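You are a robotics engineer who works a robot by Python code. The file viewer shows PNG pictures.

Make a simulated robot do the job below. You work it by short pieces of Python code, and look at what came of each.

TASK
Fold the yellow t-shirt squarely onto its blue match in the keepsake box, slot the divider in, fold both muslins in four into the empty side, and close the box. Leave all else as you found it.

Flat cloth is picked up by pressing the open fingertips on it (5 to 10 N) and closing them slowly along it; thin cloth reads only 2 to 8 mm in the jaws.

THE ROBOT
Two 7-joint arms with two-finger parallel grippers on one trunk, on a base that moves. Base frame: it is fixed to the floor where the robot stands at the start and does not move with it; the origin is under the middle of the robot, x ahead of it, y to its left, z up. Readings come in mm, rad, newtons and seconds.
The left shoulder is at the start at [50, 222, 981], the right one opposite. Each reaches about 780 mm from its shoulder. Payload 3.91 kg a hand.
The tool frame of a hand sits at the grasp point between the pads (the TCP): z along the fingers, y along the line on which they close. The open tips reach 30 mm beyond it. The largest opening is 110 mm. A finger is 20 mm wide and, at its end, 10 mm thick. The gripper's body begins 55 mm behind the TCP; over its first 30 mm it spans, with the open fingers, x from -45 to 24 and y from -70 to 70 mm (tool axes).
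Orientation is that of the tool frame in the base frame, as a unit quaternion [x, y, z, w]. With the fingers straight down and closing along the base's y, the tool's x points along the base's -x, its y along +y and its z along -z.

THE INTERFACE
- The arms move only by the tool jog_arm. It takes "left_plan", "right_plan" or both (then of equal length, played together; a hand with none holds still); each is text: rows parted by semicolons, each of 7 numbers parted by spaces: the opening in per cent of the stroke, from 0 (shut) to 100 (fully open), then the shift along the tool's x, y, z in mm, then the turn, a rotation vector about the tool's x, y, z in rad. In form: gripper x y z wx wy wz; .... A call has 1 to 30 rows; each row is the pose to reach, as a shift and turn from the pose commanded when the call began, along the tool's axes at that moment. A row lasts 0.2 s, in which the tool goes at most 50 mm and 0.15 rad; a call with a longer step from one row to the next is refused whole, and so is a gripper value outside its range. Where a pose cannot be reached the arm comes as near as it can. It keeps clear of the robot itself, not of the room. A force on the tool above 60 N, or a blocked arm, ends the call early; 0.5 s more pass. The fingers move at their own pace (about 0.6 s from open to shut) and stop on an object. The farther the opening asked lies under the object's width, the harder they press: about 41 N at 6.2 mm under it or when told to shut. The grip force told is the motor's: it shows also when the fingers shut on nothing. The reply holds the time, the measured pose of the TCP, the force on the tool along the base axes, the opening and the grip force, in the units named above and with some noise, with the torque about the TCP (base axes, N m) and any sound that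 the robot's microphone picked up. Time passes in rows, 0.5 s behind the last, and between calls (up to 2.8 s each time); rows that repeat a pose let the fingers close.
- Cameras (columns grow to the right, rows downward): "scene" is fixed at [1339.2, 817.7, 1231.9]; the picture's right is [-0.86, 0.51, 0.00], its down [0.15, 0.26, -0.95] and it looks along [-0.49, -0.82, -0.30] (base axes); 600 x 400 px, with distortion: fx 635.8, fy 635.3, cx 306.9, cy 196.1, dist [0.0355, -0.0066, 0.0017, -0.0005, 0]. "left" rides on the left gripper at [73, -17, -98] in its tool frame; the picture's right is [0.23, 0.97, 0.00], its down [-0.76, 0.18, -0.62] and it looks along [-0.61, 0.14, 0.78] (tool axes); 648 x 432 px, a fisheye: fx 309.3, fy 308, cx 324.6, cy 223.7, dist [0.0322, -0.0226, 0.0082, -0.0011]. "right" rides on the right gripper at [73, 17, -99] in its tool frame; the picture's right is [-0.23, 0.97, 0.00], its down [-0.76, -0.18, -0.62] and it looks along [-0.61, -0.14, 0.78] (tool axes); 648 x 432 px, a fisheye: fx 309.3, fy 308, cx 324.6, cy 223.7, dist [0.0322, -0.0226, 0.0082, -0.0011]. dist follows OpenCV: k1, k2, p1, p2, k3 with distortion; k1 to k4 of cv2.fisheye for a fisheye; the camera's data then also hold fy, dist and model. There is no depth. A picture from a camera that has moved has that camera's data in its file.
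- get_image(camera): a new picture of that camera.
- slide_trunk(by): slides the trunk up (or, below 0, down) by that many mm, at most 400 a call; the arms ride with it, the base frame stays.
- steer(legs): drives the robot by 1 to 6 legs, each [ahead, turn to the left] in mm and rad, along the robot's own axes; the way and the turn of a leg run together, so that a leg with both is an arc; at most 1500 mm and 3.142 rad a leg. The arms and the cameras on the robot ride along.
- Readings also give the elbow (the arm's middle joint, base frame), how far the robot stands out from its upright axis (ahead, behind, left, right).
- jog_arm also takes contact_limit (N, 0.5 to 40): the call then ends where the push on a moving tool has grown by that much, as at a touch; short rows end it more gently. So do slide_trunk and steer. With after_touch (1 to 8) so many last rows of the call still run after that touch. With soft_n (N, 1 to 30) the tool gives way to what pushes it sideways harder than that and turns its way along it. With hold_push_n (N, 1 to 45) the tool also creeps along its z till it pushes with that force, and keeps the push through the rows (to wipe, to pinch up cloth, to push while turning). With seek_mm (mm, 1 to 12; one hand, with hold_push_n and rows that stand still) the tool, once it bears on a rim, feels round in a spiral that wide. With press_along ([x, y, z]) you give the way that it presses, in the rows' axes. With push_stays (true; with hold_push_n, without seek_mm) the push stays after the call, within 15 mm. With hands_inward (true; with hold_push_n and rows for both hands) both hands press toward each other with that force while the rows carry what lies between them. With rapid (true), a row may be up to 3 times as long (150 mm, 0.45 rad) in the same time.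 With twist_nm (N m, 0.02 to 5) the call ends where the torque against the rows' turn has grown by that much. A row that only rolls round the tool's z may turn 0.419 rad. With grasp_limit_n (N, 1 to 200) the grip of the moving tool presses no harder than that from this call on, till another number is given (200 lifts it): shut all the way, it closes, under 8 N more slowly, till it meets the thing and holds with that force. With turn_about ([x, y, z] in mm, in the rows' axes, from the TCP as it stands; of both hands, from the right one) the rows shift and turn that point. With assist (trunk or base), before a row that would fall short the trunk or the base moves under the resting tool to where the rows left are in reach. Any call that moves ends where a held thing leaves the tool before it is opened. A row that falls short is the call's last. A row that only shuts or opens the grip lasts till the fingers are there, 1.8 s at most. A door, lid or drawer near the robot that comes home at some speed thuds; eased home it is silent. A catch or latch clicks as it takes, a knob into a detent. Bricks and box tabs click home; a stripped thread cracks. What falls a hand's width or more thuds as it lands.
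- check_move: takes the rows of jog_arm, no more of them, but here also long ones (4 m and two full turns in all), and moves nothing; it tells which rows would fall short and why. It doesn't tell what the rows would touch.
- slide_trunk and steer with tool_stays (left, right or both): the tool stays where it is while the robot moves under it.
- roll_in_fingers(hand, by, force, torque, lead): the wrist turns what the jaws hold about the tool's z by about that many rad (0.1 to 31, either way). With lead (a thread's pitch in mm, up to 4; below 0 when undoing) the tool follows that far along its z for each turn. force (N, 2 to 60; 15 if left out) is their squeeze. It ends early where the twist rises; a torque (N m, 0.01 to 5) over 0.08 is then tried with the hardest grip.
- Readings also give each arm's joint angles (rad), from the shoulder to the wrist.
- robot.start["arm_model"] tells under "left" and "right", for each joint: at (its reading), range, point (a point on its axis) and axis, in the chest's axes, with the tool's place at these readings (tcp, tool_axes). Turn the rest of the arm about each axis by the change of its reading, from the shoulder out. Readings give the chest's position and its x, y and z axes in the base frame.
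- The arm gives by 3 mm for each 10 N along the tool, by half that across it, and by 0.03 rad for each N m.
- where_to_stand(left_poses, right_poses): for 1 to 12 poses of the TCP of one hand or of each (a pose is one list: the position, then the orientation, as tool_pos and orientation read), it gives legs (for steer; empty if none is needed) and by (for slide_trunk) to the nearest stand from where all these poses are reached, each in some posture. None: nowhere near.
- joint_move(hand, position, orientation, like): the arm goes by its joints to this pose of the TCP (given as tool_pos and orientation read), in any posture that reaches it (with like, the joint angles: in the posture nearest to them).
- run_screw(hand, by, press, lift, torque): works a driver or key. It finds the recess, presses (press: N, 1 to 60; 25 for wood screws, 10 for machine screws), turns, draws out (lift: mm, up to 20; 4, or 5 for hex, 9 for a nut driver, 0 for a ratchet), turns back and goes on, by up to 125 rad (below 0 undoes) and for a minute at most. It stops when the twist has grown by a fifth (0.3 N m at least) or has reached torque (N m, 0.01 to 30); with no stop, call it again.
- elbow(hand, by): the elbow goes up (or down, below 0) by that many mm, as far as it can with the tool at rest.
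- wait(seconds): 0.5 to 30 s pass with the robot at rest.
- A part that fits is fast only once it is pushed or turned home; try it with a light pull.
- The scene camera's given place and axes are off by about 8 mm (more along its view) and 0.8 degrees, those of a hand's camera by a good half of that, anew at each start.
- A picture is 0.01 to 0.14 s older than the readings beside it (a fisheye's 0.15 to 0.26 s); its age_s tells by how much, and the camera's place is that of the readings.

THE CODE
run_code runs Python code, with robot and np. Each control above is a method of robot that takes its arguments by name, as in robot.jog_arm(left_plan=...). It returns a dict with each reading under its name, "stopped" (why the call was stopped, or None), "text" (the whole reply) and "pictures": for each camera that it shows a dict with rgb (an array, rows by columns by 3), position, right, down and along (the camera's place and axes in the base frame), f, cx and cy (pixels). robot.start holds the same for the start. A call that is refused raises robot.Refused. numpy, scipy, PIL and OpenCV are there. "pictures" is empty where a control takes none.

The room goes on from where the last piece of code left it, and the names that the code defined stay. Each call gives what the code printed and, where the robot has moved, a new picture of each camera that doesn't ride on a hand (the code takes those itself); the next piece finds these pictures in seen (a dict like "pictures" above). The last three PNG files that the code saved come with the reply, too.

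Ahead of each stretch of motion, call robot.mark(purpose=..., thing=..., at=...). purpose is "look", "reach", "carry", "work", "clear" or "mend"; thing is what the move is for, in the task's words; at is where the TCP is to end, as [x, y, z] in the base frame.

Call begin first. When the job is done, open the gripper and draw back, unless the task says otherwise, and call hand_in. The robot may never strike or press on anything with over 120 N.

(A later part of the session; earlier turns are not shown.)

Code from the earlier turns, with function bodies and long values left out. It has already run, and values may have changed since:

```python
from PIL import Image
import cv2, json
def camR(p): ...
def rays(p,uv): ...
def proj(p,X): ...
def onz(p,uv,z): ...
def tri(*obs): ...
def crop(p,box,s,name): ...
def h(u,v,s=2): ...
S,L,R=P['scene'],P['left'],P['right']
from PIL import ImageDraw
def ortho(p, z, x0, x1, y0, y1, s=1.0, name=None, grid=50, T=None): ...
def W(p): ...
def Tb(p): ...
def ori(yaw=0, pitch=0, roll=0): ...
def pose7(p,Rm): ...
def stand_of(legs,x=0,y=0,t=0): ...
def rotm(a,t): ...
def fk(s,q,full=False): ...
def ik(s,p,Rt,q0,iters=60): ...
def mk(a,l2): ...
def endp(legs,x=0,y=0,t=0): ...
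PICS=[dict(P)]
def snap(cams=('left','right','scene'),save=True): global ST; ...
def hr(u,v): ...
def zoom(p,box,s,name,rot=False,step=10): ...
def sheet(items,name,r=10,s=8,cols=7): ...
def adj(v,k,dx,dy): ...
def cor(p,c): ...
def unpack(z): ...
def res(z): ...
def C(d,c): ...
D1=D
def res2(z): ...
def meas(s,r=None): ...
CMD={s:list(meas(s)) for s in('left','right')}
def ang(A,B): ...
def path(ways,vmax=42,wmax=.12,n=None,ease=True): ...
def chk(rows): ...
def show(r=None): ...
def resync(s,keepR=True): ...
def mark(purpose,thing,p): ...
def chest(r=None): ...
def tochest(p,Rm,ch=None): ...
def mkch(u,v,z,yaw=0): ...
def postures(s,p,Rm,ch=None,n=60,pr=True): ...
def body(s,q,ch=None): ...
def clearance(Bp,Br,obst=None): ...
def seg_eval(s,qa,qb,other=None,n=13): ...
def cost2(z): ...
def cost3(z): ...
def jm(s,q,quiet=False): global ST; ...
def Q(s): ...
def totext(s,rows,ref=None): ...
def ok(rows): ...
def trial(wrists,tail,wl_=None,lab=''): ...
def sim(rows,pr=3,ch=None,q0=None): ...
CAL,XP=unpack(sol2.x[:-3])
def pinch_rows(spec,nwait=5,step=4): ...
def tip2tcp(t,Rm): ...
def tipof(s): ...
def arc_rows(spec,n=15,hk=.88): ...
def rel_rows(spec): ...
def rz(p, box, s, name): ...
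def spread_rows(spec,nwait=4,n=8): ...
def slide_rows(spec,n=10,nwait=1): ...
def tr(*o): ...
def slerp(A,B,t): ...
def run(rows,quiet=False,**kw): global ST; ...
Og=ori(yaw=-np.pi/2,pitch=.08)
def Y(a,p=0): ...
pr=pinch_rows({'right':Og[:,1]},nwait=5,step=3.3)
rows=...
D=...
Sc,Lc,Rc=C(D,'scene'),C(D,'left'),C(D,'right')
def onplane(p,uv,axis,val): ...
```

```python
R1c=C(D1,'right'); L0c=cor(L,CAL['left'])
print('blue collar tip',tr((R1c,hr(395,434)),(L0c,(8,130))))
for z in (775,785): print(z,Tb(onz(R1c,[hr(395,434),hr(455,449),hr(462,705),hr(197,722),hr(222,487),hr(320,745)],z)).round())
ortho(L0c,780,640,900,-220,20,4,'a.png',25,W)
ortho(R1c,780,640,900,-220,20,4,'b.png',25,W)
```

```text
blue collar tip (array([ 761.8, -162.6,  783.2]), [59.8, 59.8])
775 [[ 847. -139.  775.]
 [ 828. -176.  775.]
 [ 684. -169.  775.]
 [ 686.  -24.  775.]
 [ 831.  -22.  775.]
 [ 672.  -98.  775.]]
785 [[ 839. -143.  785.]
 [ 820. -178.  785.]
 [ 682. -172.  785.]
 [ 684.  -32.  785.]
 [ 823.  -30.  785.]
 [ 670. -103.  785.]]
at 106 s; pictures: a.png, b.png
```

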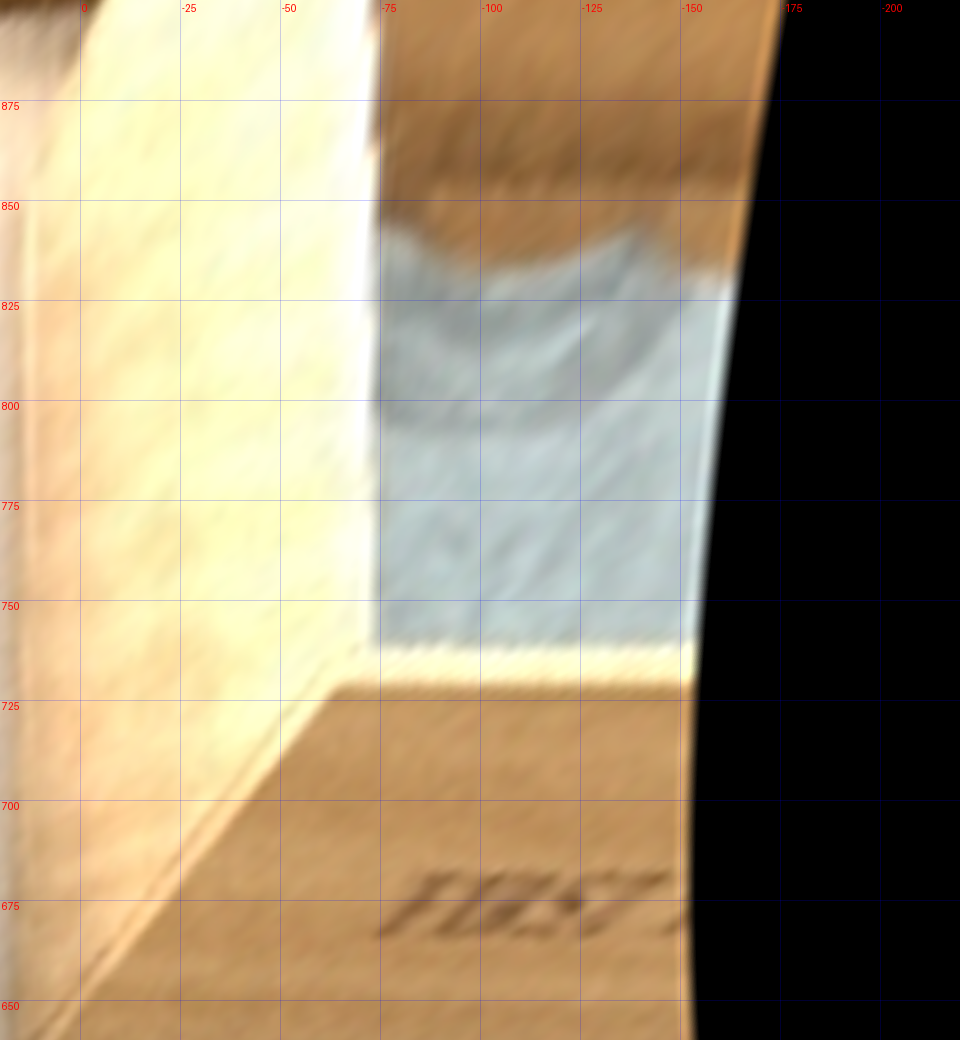

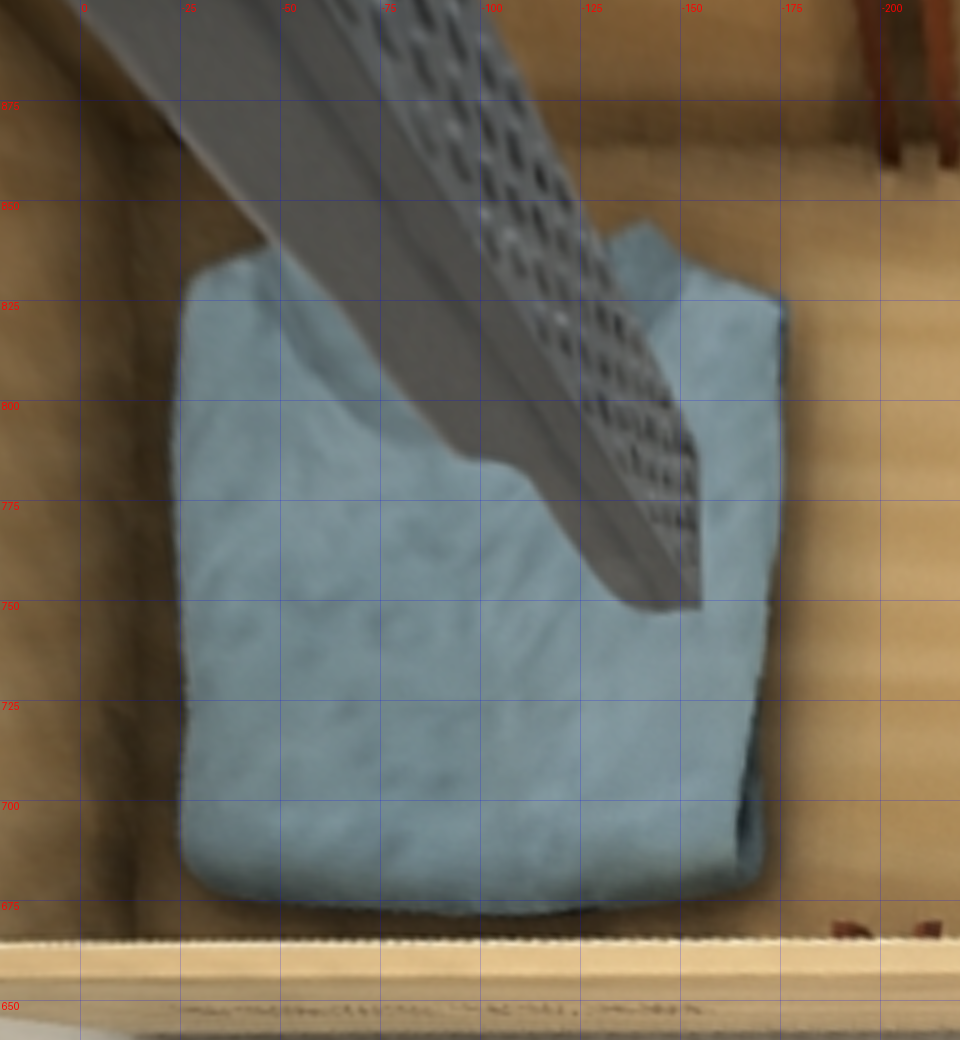

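```python
def Yp(a,p): return ori(yaw=a,pitch=p)
E=-1.5*np.pi
def tw(t,Rm,g=None): return (tip2tcp(t,Rm),Rm,g)
carry=path({'right':[tw([935,215,1022],Yp(-2.0,.12)),tw([948,90,1030],Yp(-3.0,.15)),tw([950,-30,1028],Yp(-4.1,.15)),tw([945,-97,1005],Yp(E,.15)),tw([935,-97,965],Yp(E,.15))]},wmax=.14)
sv={s:list(CMD[s]) for s in CMD}; CMD['right']=list(carry['right'][-1][:2])
layw=[tw([870,-97,935],Yp(E,.2)),tw([790,-97,900],Yp(E,.25)),tw([735,-97,868],Yp(E,.25)),tw([705,-97,830],Yp(E,.25)),tw([696,-97,802],Yp(E,.25))]
lay=path({'right':layw},vmax=22); CMD.update(sv)
allr={'right':carry['right']+lay['right']}
qs=sim(allr,pr=6)
if ok(allr):
    mark('carry','yellow t-shirt',carry['right'][-1][0]); run(carry); D=snap(('right','scene'))
    zoom(D['scene'],(140,80,380,280),5,'c.png')
```

```text
right 0 [ 921.  254. 1035.] [ 2.07 -0.04 -1.55  0.79 -1.25  1.87 -0.6 ] elbow [ 729.   53. 1122.] 0 0.0
right 6 [ 939.  157. 1057.] [ 2.13  0.23 -1.62  0.98 -1.25  1.84  0.11] elbow [ 719.  -26. 1136.] 0 0.0
right 12 [ 944.   58. 1060.] [ 2.17  0.46 -1.7   1.08 -1.24  1.82  0.79] elbow [ 697.  -94. 1135.] 0 0.0
right 18 [ 946.  -31. 1058.] [ 2.22  0.62 -1.79  1.08 -1.25  1.82  1.43] elbow [ 675. -137. 1130.] 0 0.0
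right 24 [931. -97. 995.] [ 2.2   0.86 -1.88  1.29 -1.3   1.71  1.98] elbow [ 643. -192. 1098.] 0 0.0
right 30 [827. -97. 949.] [ 2.3   1.25 -1.89  1.91 -1.37  1.67  2.23] elbow [ 559. -256. 1051.] 0 0.0
right 36 [721. -97. 891.] [ 2.34  1.64 -1.9   2.38 -1.46  1.73  2.33] elbow [ 474. -279.  974.] 0 0.0
right 40 [689. -97. 831.] [ 2.43  1.84 -2.15  2.48 -1.63  1.71  2.26] elbow [ 438. -272.  926.] 11 0.02
check 41 rows: right hand would fall short: row 29, 30 (row 29: joint 4 at its end (1 is at the shoulder); short by 7.0 mm and 0.0 rad; the last pose is in reach with the trunk moved by -50.0 mm; with assist the robot looks for a place from which the rows are in reach)
at 107 s; pictures: scene
```

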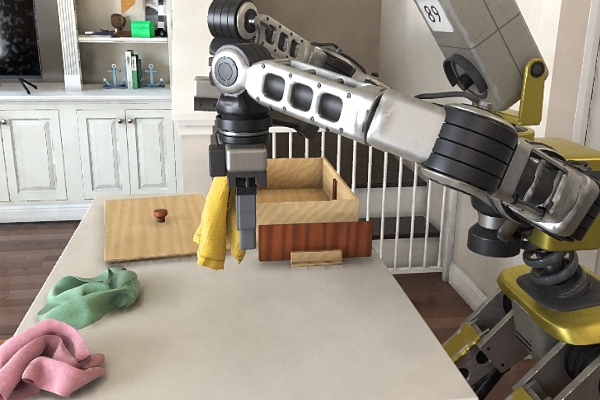

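```python
sv={s:list(CMD[s]) for s in CMD}; CMD['right']=list(carry['right'][-1][:2])
layw=[tw([870,-97,935],Yp(E,.25)),tw([790,-97,900],Yp(E,.3)),tw([735,-97,868],Yp(E,.25)),tw([705,-97,830],Yp(E,.16)),tw([696,-97,802],Yp(E,.12))]
lay=path({'right':layw},vmax=22); CMD.update(sv)
allr={'right':carry['right']+lay['right']}
if ok(allr):
    mark('carry','yellow t-shirt',carry['right'][-1][0]); run(carry); D=snap(('right','scene'))
    zoom(D['scene'],(140,80,380,280),5,'c.png')
```

```text
check 40 rows: every row is in reach
left  pos [905.1 460.1 972.9] err [ 0.1  0.1 -2.1] aerr 0.004 F [0.7 0.8 0.5] grip 61.1 0.0N elbow [ 683.  630. 1094.] q [2.063, 0.651, -1.73, 1.372, -1.211, 1.789, -2.423]
right pos [930.5 -97.9 992.1] err [-0.  -0.9 -2.6] aerr 0.006 F [ 0.8  0.3 -0.2] grip 4.0 40.6N elbow [ 643. -192. 1098.] q [2.204, 0.859, -1.904, 1.286, -1.285, 1.7, 1.979]
stopped: None | chest [416. 241. 980.] | time_s: 112.3 / right joints allow a turn about the tool's z of: [1.047, -4.887]
pics 21
at 113 s; pictures: scene, right.png, c.png
```

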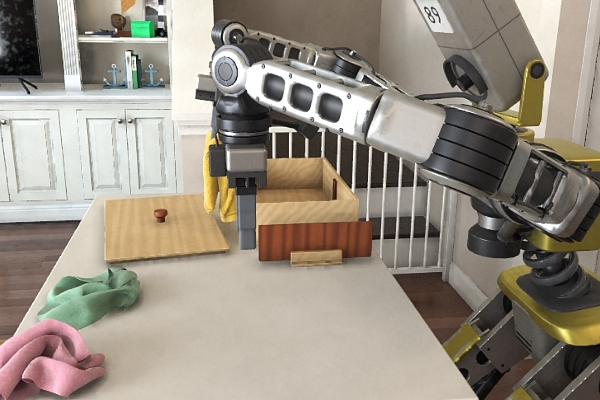

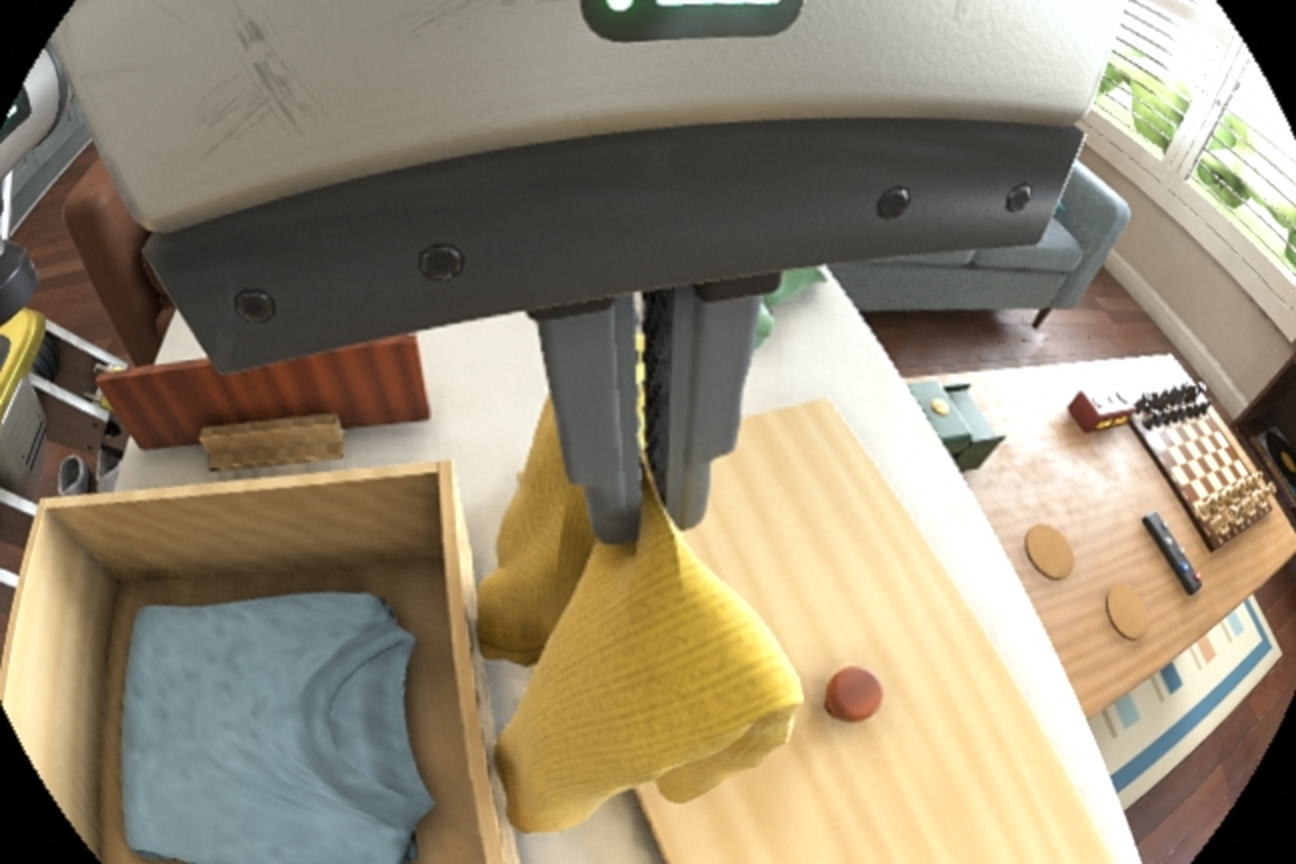

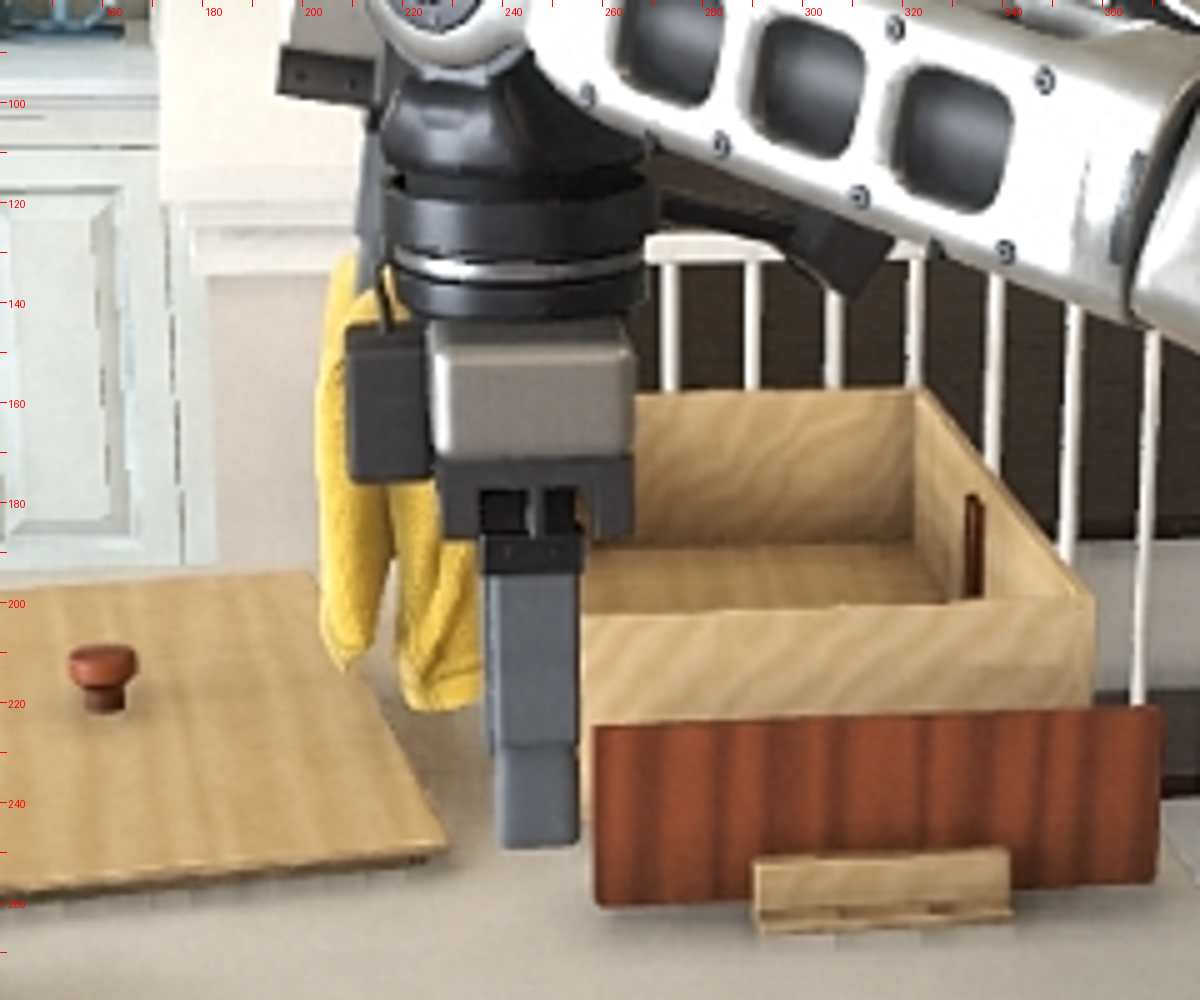

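```python
Rc=C(D,'right')
print(Tb(onz(Rc,[hr(520,832),hr(485,658),hr(680,802)],815)).round())
print('blue',Tb(onz(Rc,[hr(137,607),hr(124,850),hr(378,596),hr(415,638),hr(434,804)],781)).round())
lay=path({'right':layw[:3]+[tw([712,-97,828],Yp(E,.18))]},vmax=22)
mark('carry','yellow t-shirt',lay['right'][-1][0]); run(lay); D=snap(('right','scene'))
ortho(C(D,'right'),795,640,900,-220,20,4,'b.png',25,W)
```

```text
[[ 889. -160.  815.]
 [ 886.  -81.  815.]
 [ 956. -160.  815.]]
blue [[ 679.  -26.  781.]
 [ 680. -165.  781.]
 [ 831.  -28.  781.]
 [ 850.  -54.  781.]
 [ 850. -140.  781.]]
left  pos [905.1 460.1 972.8] err [ 0.1  0.1 -2.2] aerr 0.004 F [0.8 1.  0.3] grip 61.1 0.0N elbow [ 683.  630. 1094.] q [2.063, 0.651, -1.73, 1.372, -1.211, 1.789, -2.423]
right pos [706.4 -97.4 854.7] err [-0.2 -0.4 -2.8] aerr 0.004 F [ 0.4 -0.7  1.4] grip 4.0 41.1N elbow [ 462. -279.  965.] q [2.192, 1.688, -1.878, 2.423, -1.504, 1.698, 2.33]
stopped: None | chest [416. 241. 980.] | time_s: 116.1 / right joints allow a turn about the tool's z of: [0.524, -5.236]
pics 22
at 116 s; pictures: scene, right.png, b.png
```

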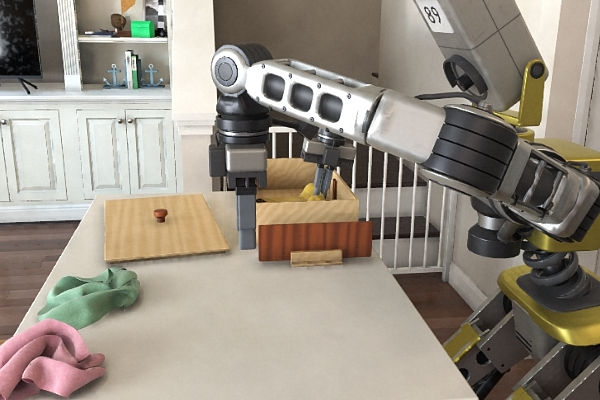

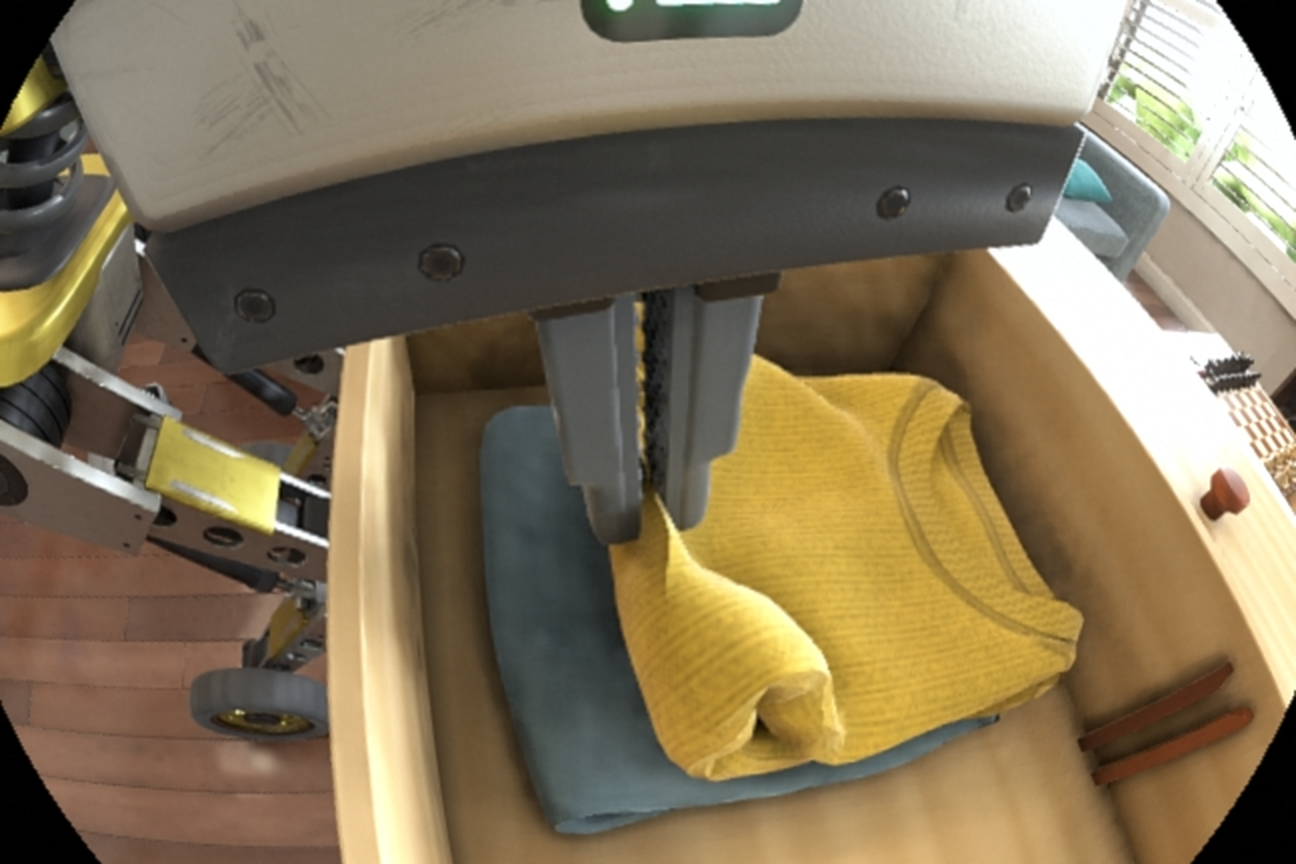

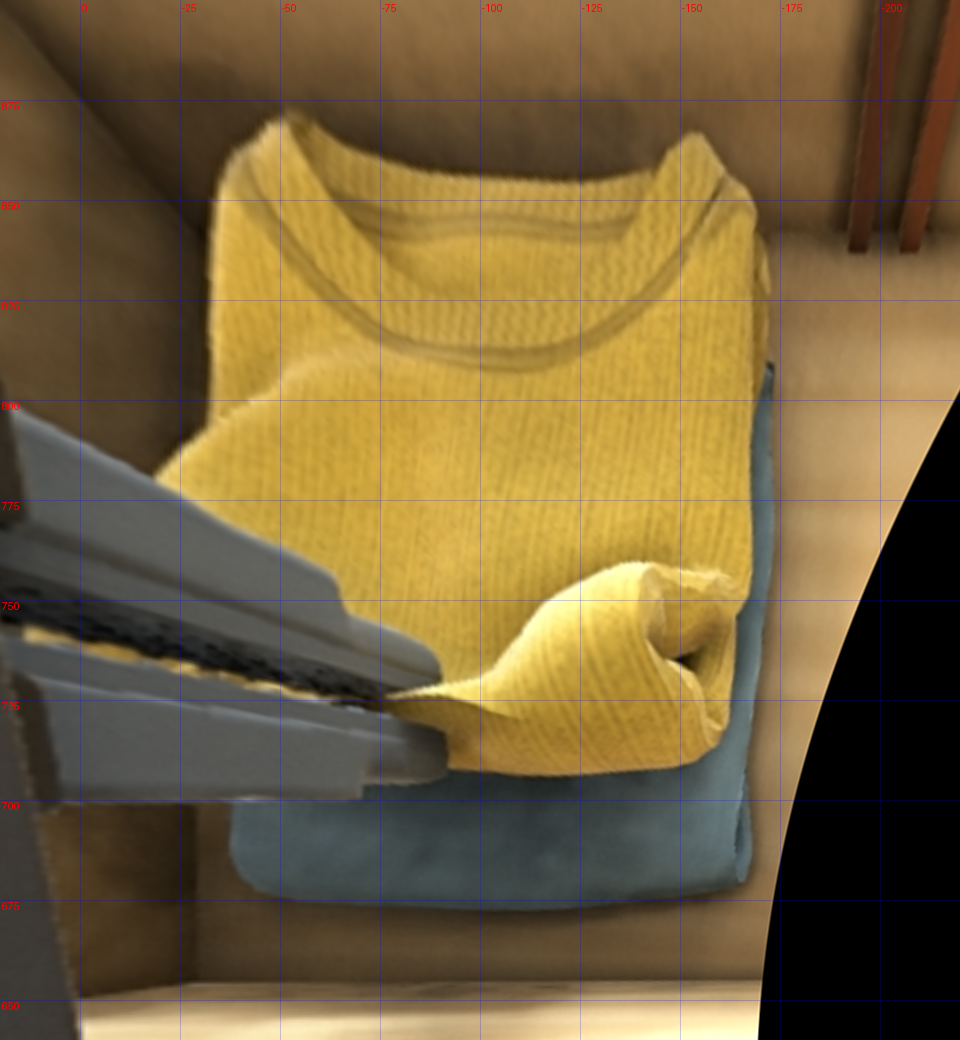

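```python
lay=path({'right':[tw([696,-98,818],Yp(E,.12)),tw([680,-98,803],Yp(E,.05))]},vmax=12)
if ok(lay):
    mark('carry','yellow t-shirt',lay['right'][-1][0]); run(lay); D=snap(('right','scene'))
    ortho(C(D,'right'),795,640,900,-220,20,4,'b.png',25,W)
```

```text
check 5 rows: every row is in reach
left  pos [905.1 460.3 972.7] err [ 0.1  0.3 -2.3] aerr 0.004 F [0.5 1.1 0.3] grip 61.1 0.0N elbow [ 683.  631. 1096.] q [2.059, 0.654, -1.731, 1.377, -1.215, 1.784, -2.421]
right pos [678.6 -98.5 831.1] err [ 0.1 -0.5 -1.9] aerr 0.006 F [1.3 1.  3.5] grip 4.0 41.0N elbow [ 451. -277.  954.] q [2.257, 1.742, -2.025, 2.454, -1.503, 1.756, 2.323]
stopped: None | chest [416. 241. 982.] | time_s: 117.7 / right joints allow a turn about the tool's z of: [0.524, -5.236]
pics 23
at 118 s; pictures: scene, right.png, b.png
```

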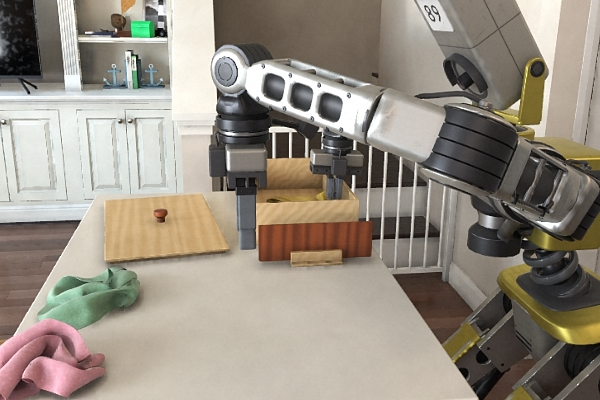

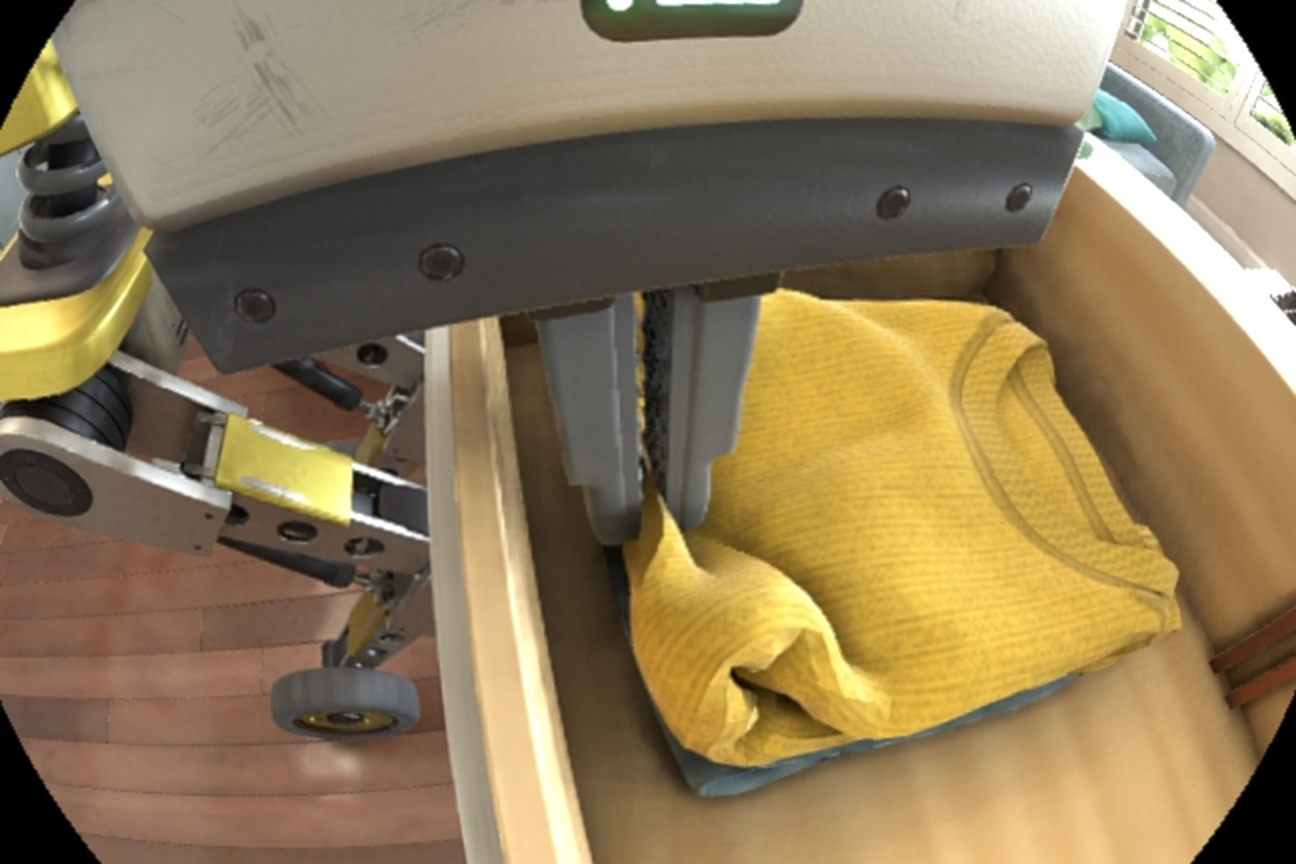

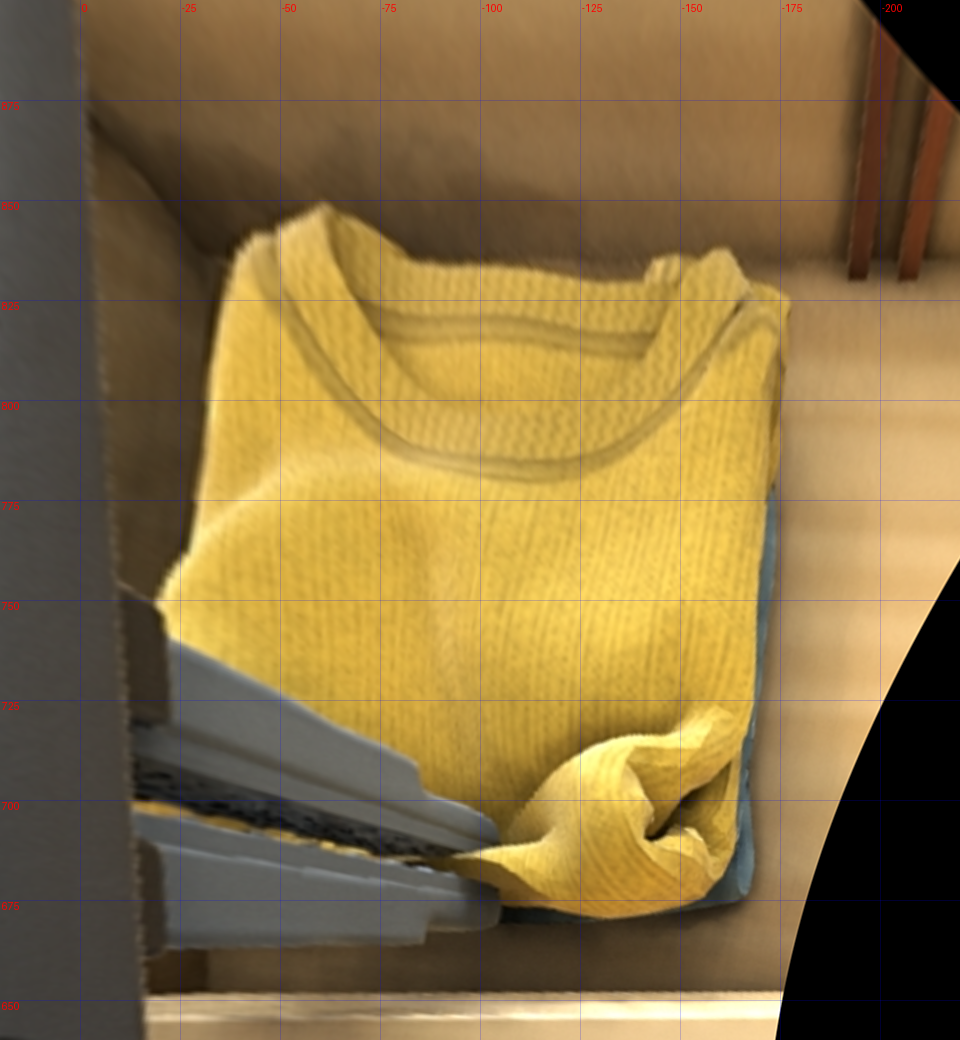

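```python
rows=rel_rows({'right':[([0,0,1],16),([0,0,3],18),([1,0,12],18),([3,0,30],18),([12,0,55],18),([28,0,78],18),([40,0,88],18)]})
if ok(rows):
    mark('clear','yellow t-shirt',rows['right'][-1][0]); run(rows); D=snap(('right','scene'))
    ortho(C(D,'right'),800,640,900,-220,20,4,'b.png',25,W)
    zoom(D['scene'],(230,140,380,240),7,'c.png')
```

```text
check 7 rows: every row is in reach
left  pos [905.  460.  972.9] err [-0.   0.  -2.1] aerr 0.004 F [0.6 1.  0.3] grip 61.1 0.0N elbow [ 683.  631. 1096.] q [2.059, 0.653, -1.731, 1.377, -1.215, 1.784, -2.421]
right pos [718.3 -98.4 918.8] err [-0.2 -0.4 -2.2] aerr 0.003 F [0.1 0.4 0.8] grip 18.2 0.1N elbow [ 506. -275. 1006.] q [2.325, 1.496, -1.847, 2.218, -1.262, 1.874, 2.342]
stopped: None | chest [416. 241. 982.] | time_s: 122.2 / right joints allow a turn about the tool's z of: [0.524, -5.236]
pics 24
at 122 s; pictures: scene, right.png, b.png, c.png
```

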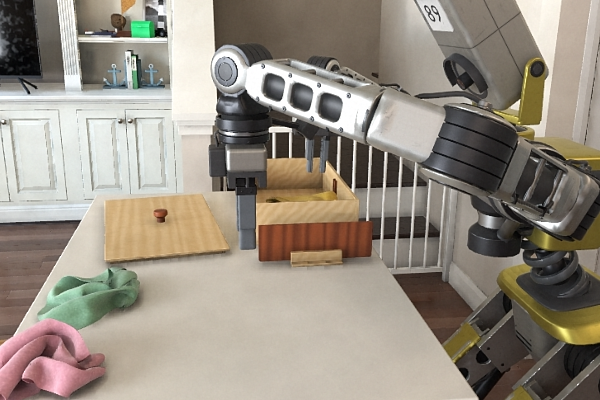

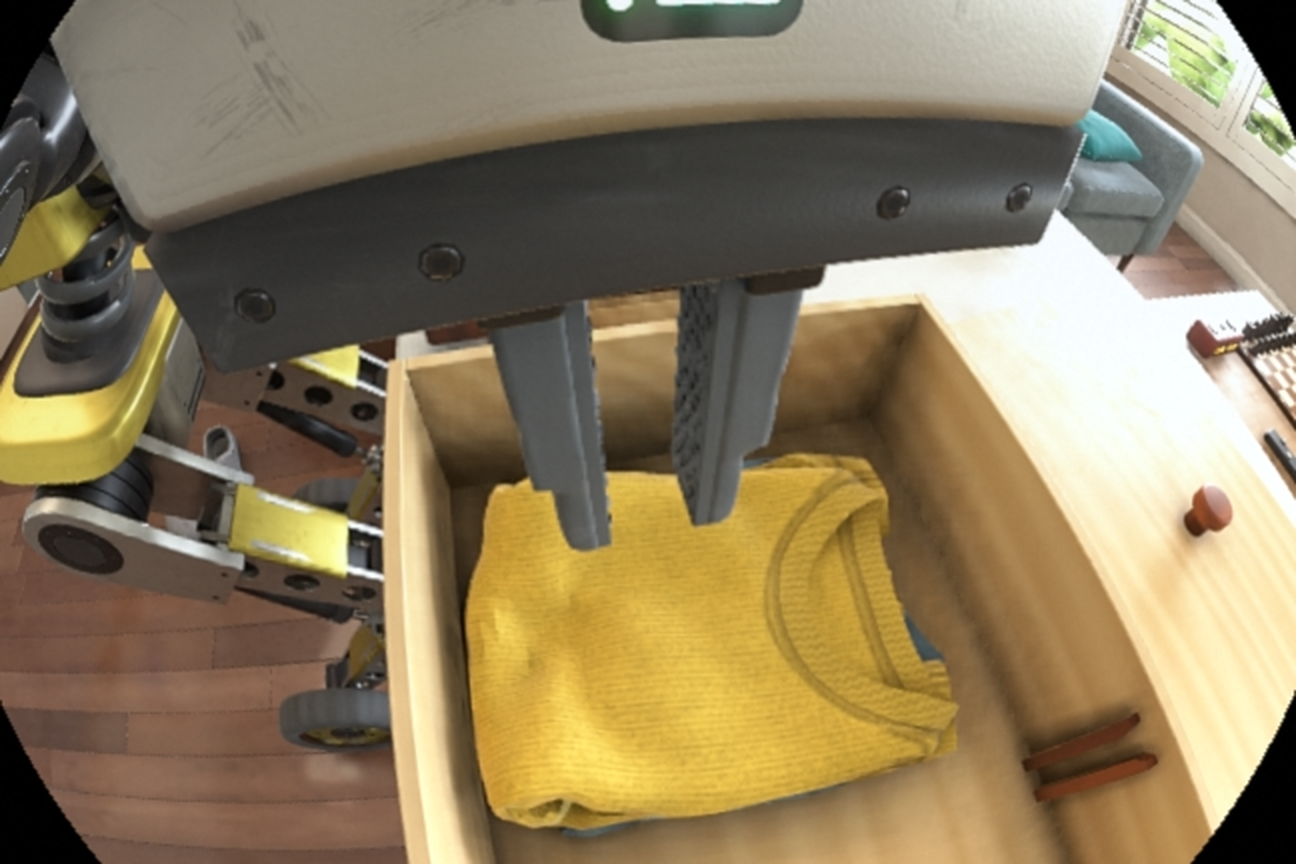

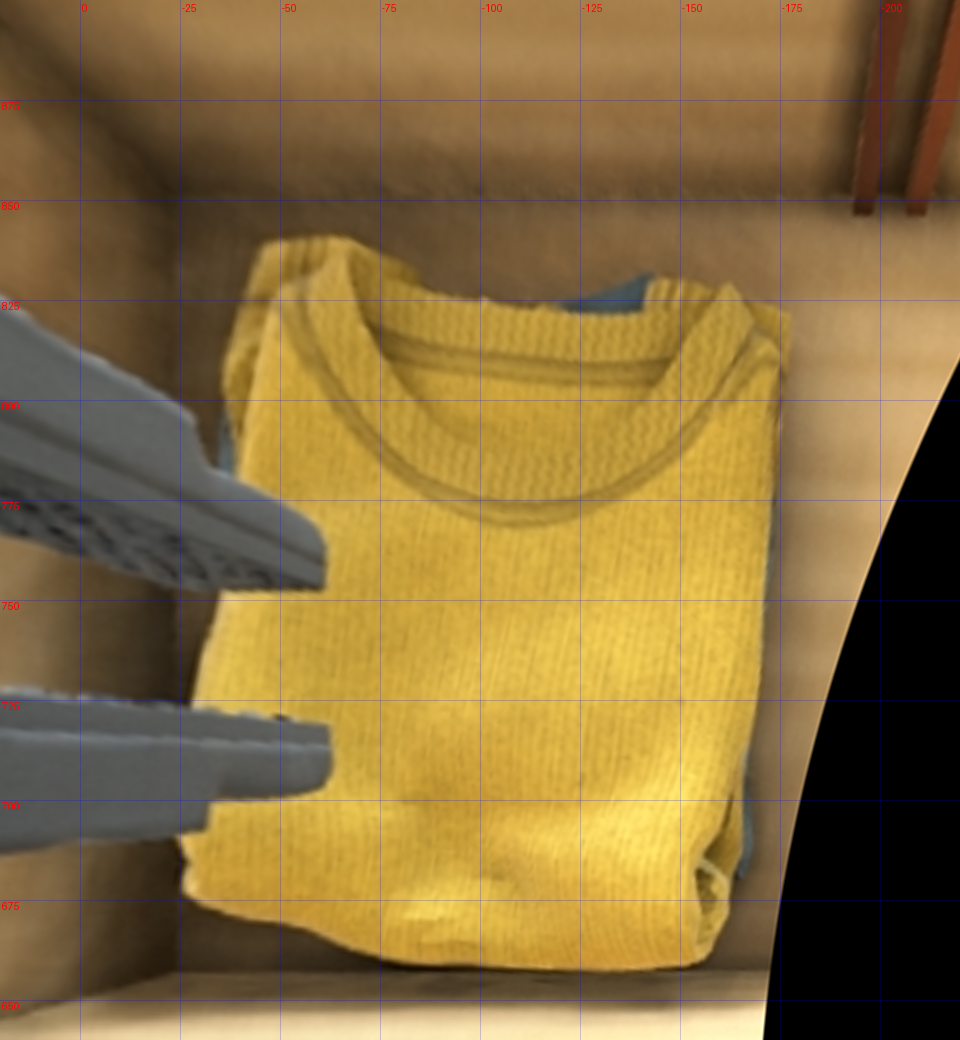

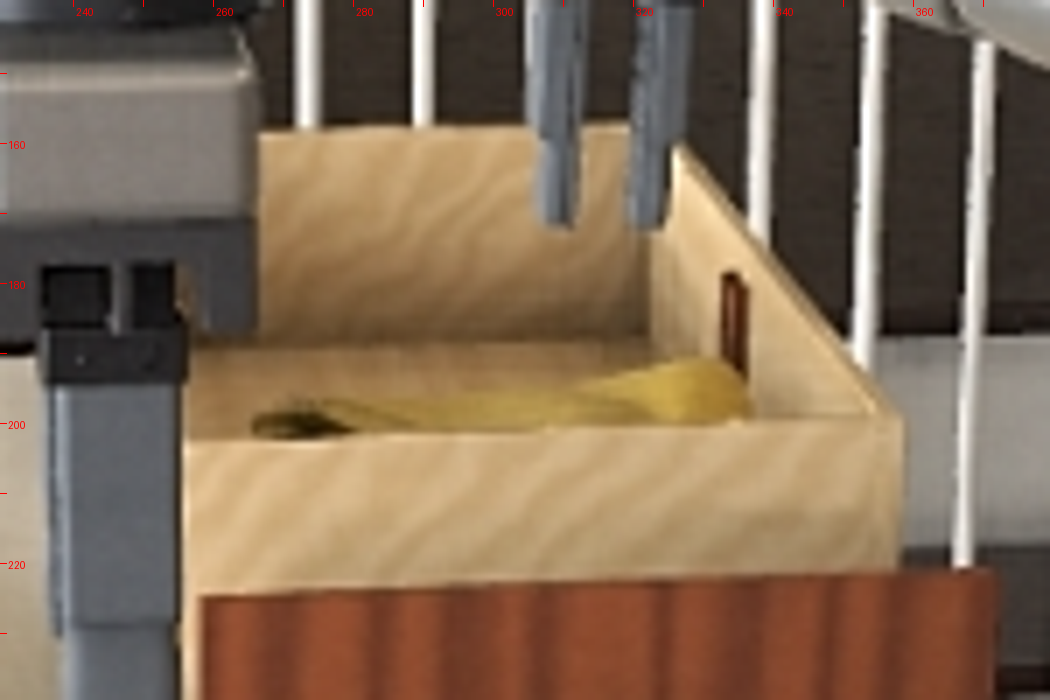

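```python
def tiles(items,name,r=30,s=8,cols=2,rot=True):
    w=2*r*s; rows_=(len(items)+cols-1)//cols; out=Image.new('RGB',(cols*w,rows_*w)); meta=[]
    for i,(lab,p,uv) in enumerate(items):
        sg=-1 if rot else 1
        M=np.array([[sg/s,0,uv[0]-sg*(w-1)/2/s],[0,sg/s,uv[1]-sg*(w-1)/2/s]])
        t=Image.fromarray(cv2.warpAffine(p['rgb'],M,(w,w),flags=cv2.INTER_CUBIC|cv2.WARP_INVERSE_MAP)); d=ImageDraw.Draw(t); d.text((2,2),lab,fill=(0,0,255))
        out.paste(t,((i%cols)*w,(i//cols)*w)); meta.append(M)
    out.save(name)
    def pix(x,y):
        i=int(y//w)*cols+int(x//w); return tuple(meta[i]@np.array([x%w,y%w,1]))
    return pix
its=[]
for i in (1,22,23,24):
    p=C(PICS[i],'right'); its.append((str(i),PICS[i]['right'],proj(p,W([870,-203,800]))[0]))
pxA=tiles(its,'a.png',r=50,s=6)
its=[]
for i,c in ((1,'right'),(24,'scene')):
    p=C(PICS[i],c); its.append((str(i),PICS[i][c],proj(p,W([655,-203,820]))[0]))
pxB=tiles(its,'b.png',r=30,s=10)
```

```text
at 122 s; pictures: a.png, b.png
```

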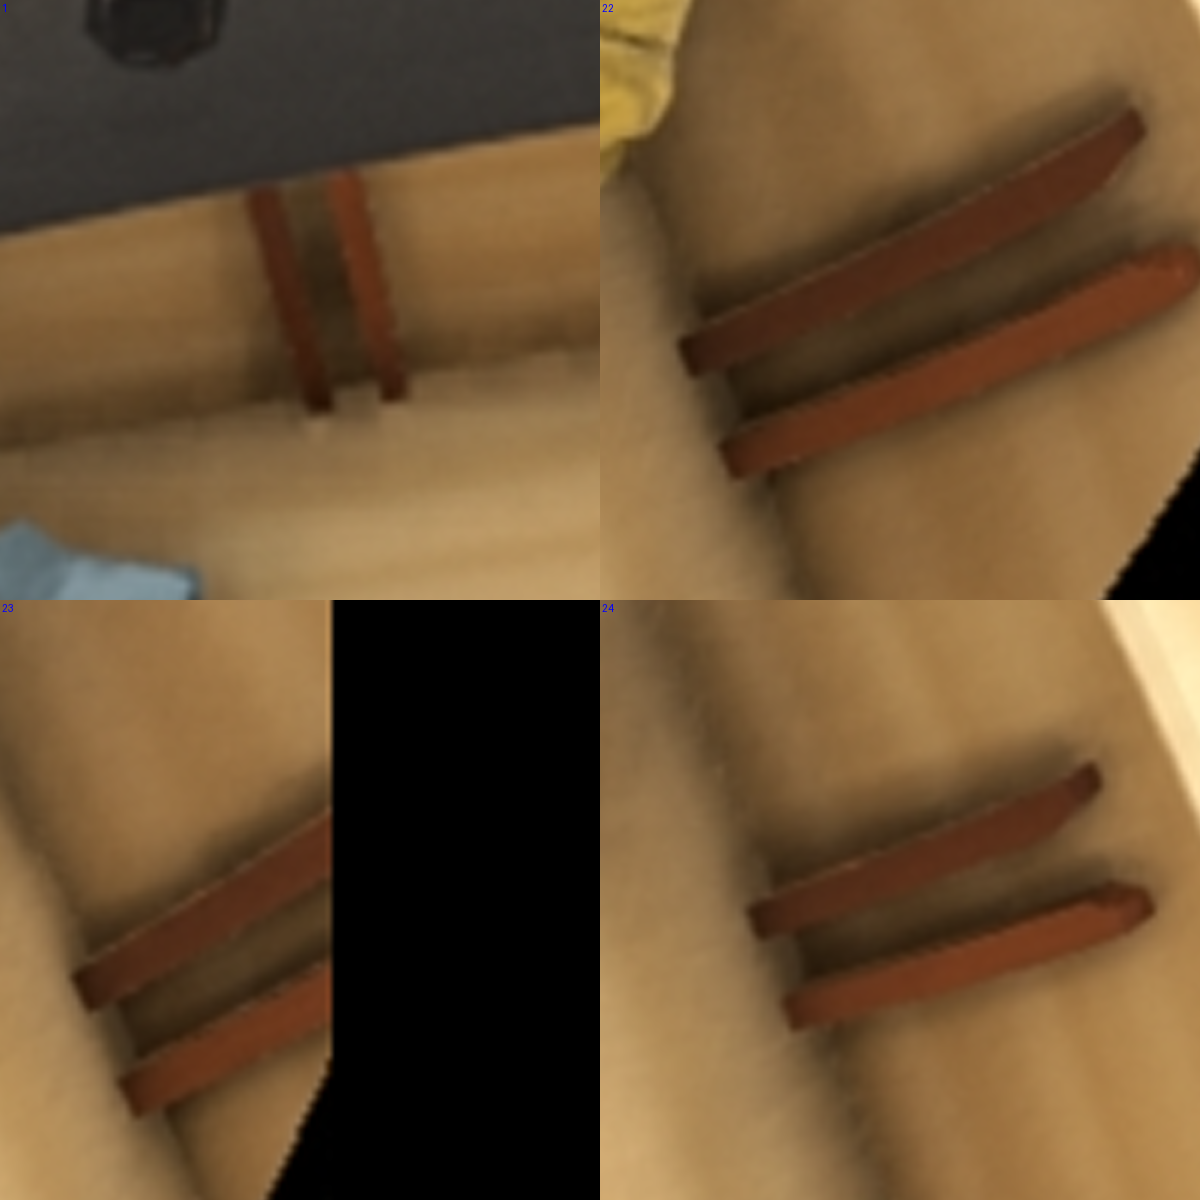

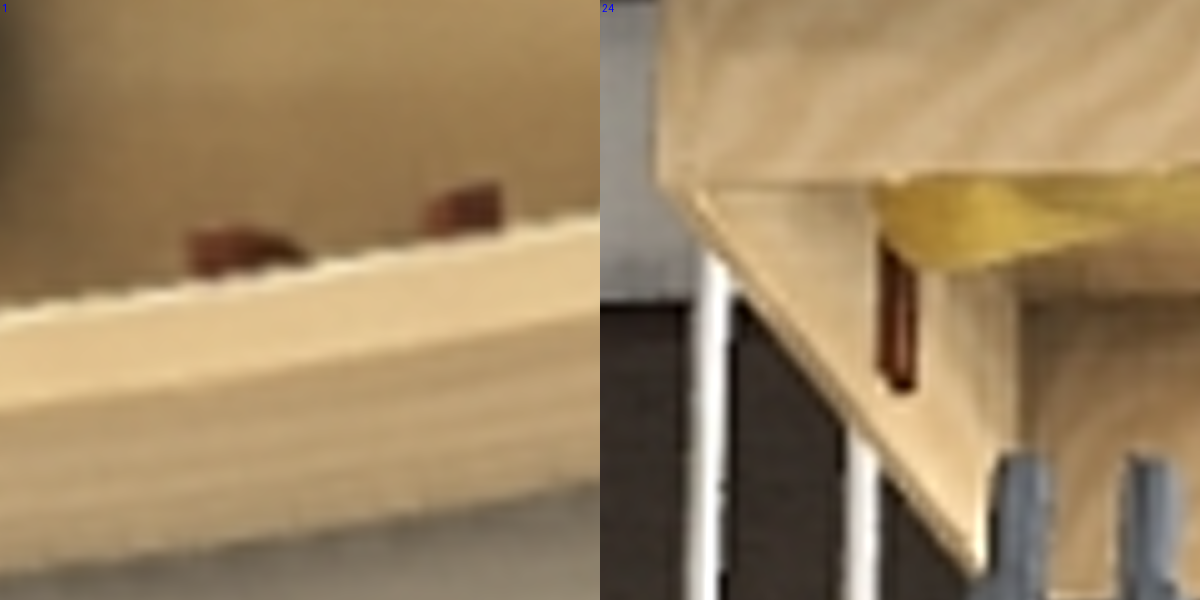

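```python
its=[]
for i,k in ((21,'bFL'),(21,'bNL'),(24,'bFL'),(24,'bNL'),(21,'dTN'),(21,'dBN'),(21,'dBF'),(8,'dTN'),(8,'dBN'),(11,'dTN'),(11,'dBN'),(20,'dTN')):
    p=C(PICS[i],'right'); its.append((f'{i} {k}',PICS[i]['right'],proj(p,W(XP[k]))[0]))
pxC=tiles(its,'a.png',r=15,s=10,cols=4)
its=[]
for i,k in ((8,'dTF'),(8,'bFLb'),(1,'dTF'),(0,'dTN')):
    p=C(PICS[i],'left'); its.append((f'{i} {k}',PICS[i]['left'],proj(p,W(XP[k]))[0]))
pxD=tiles(its,'b.png',r=30,s=8,cols=2)
```

```text
at 122 s; pictures: a.png, b.png
```

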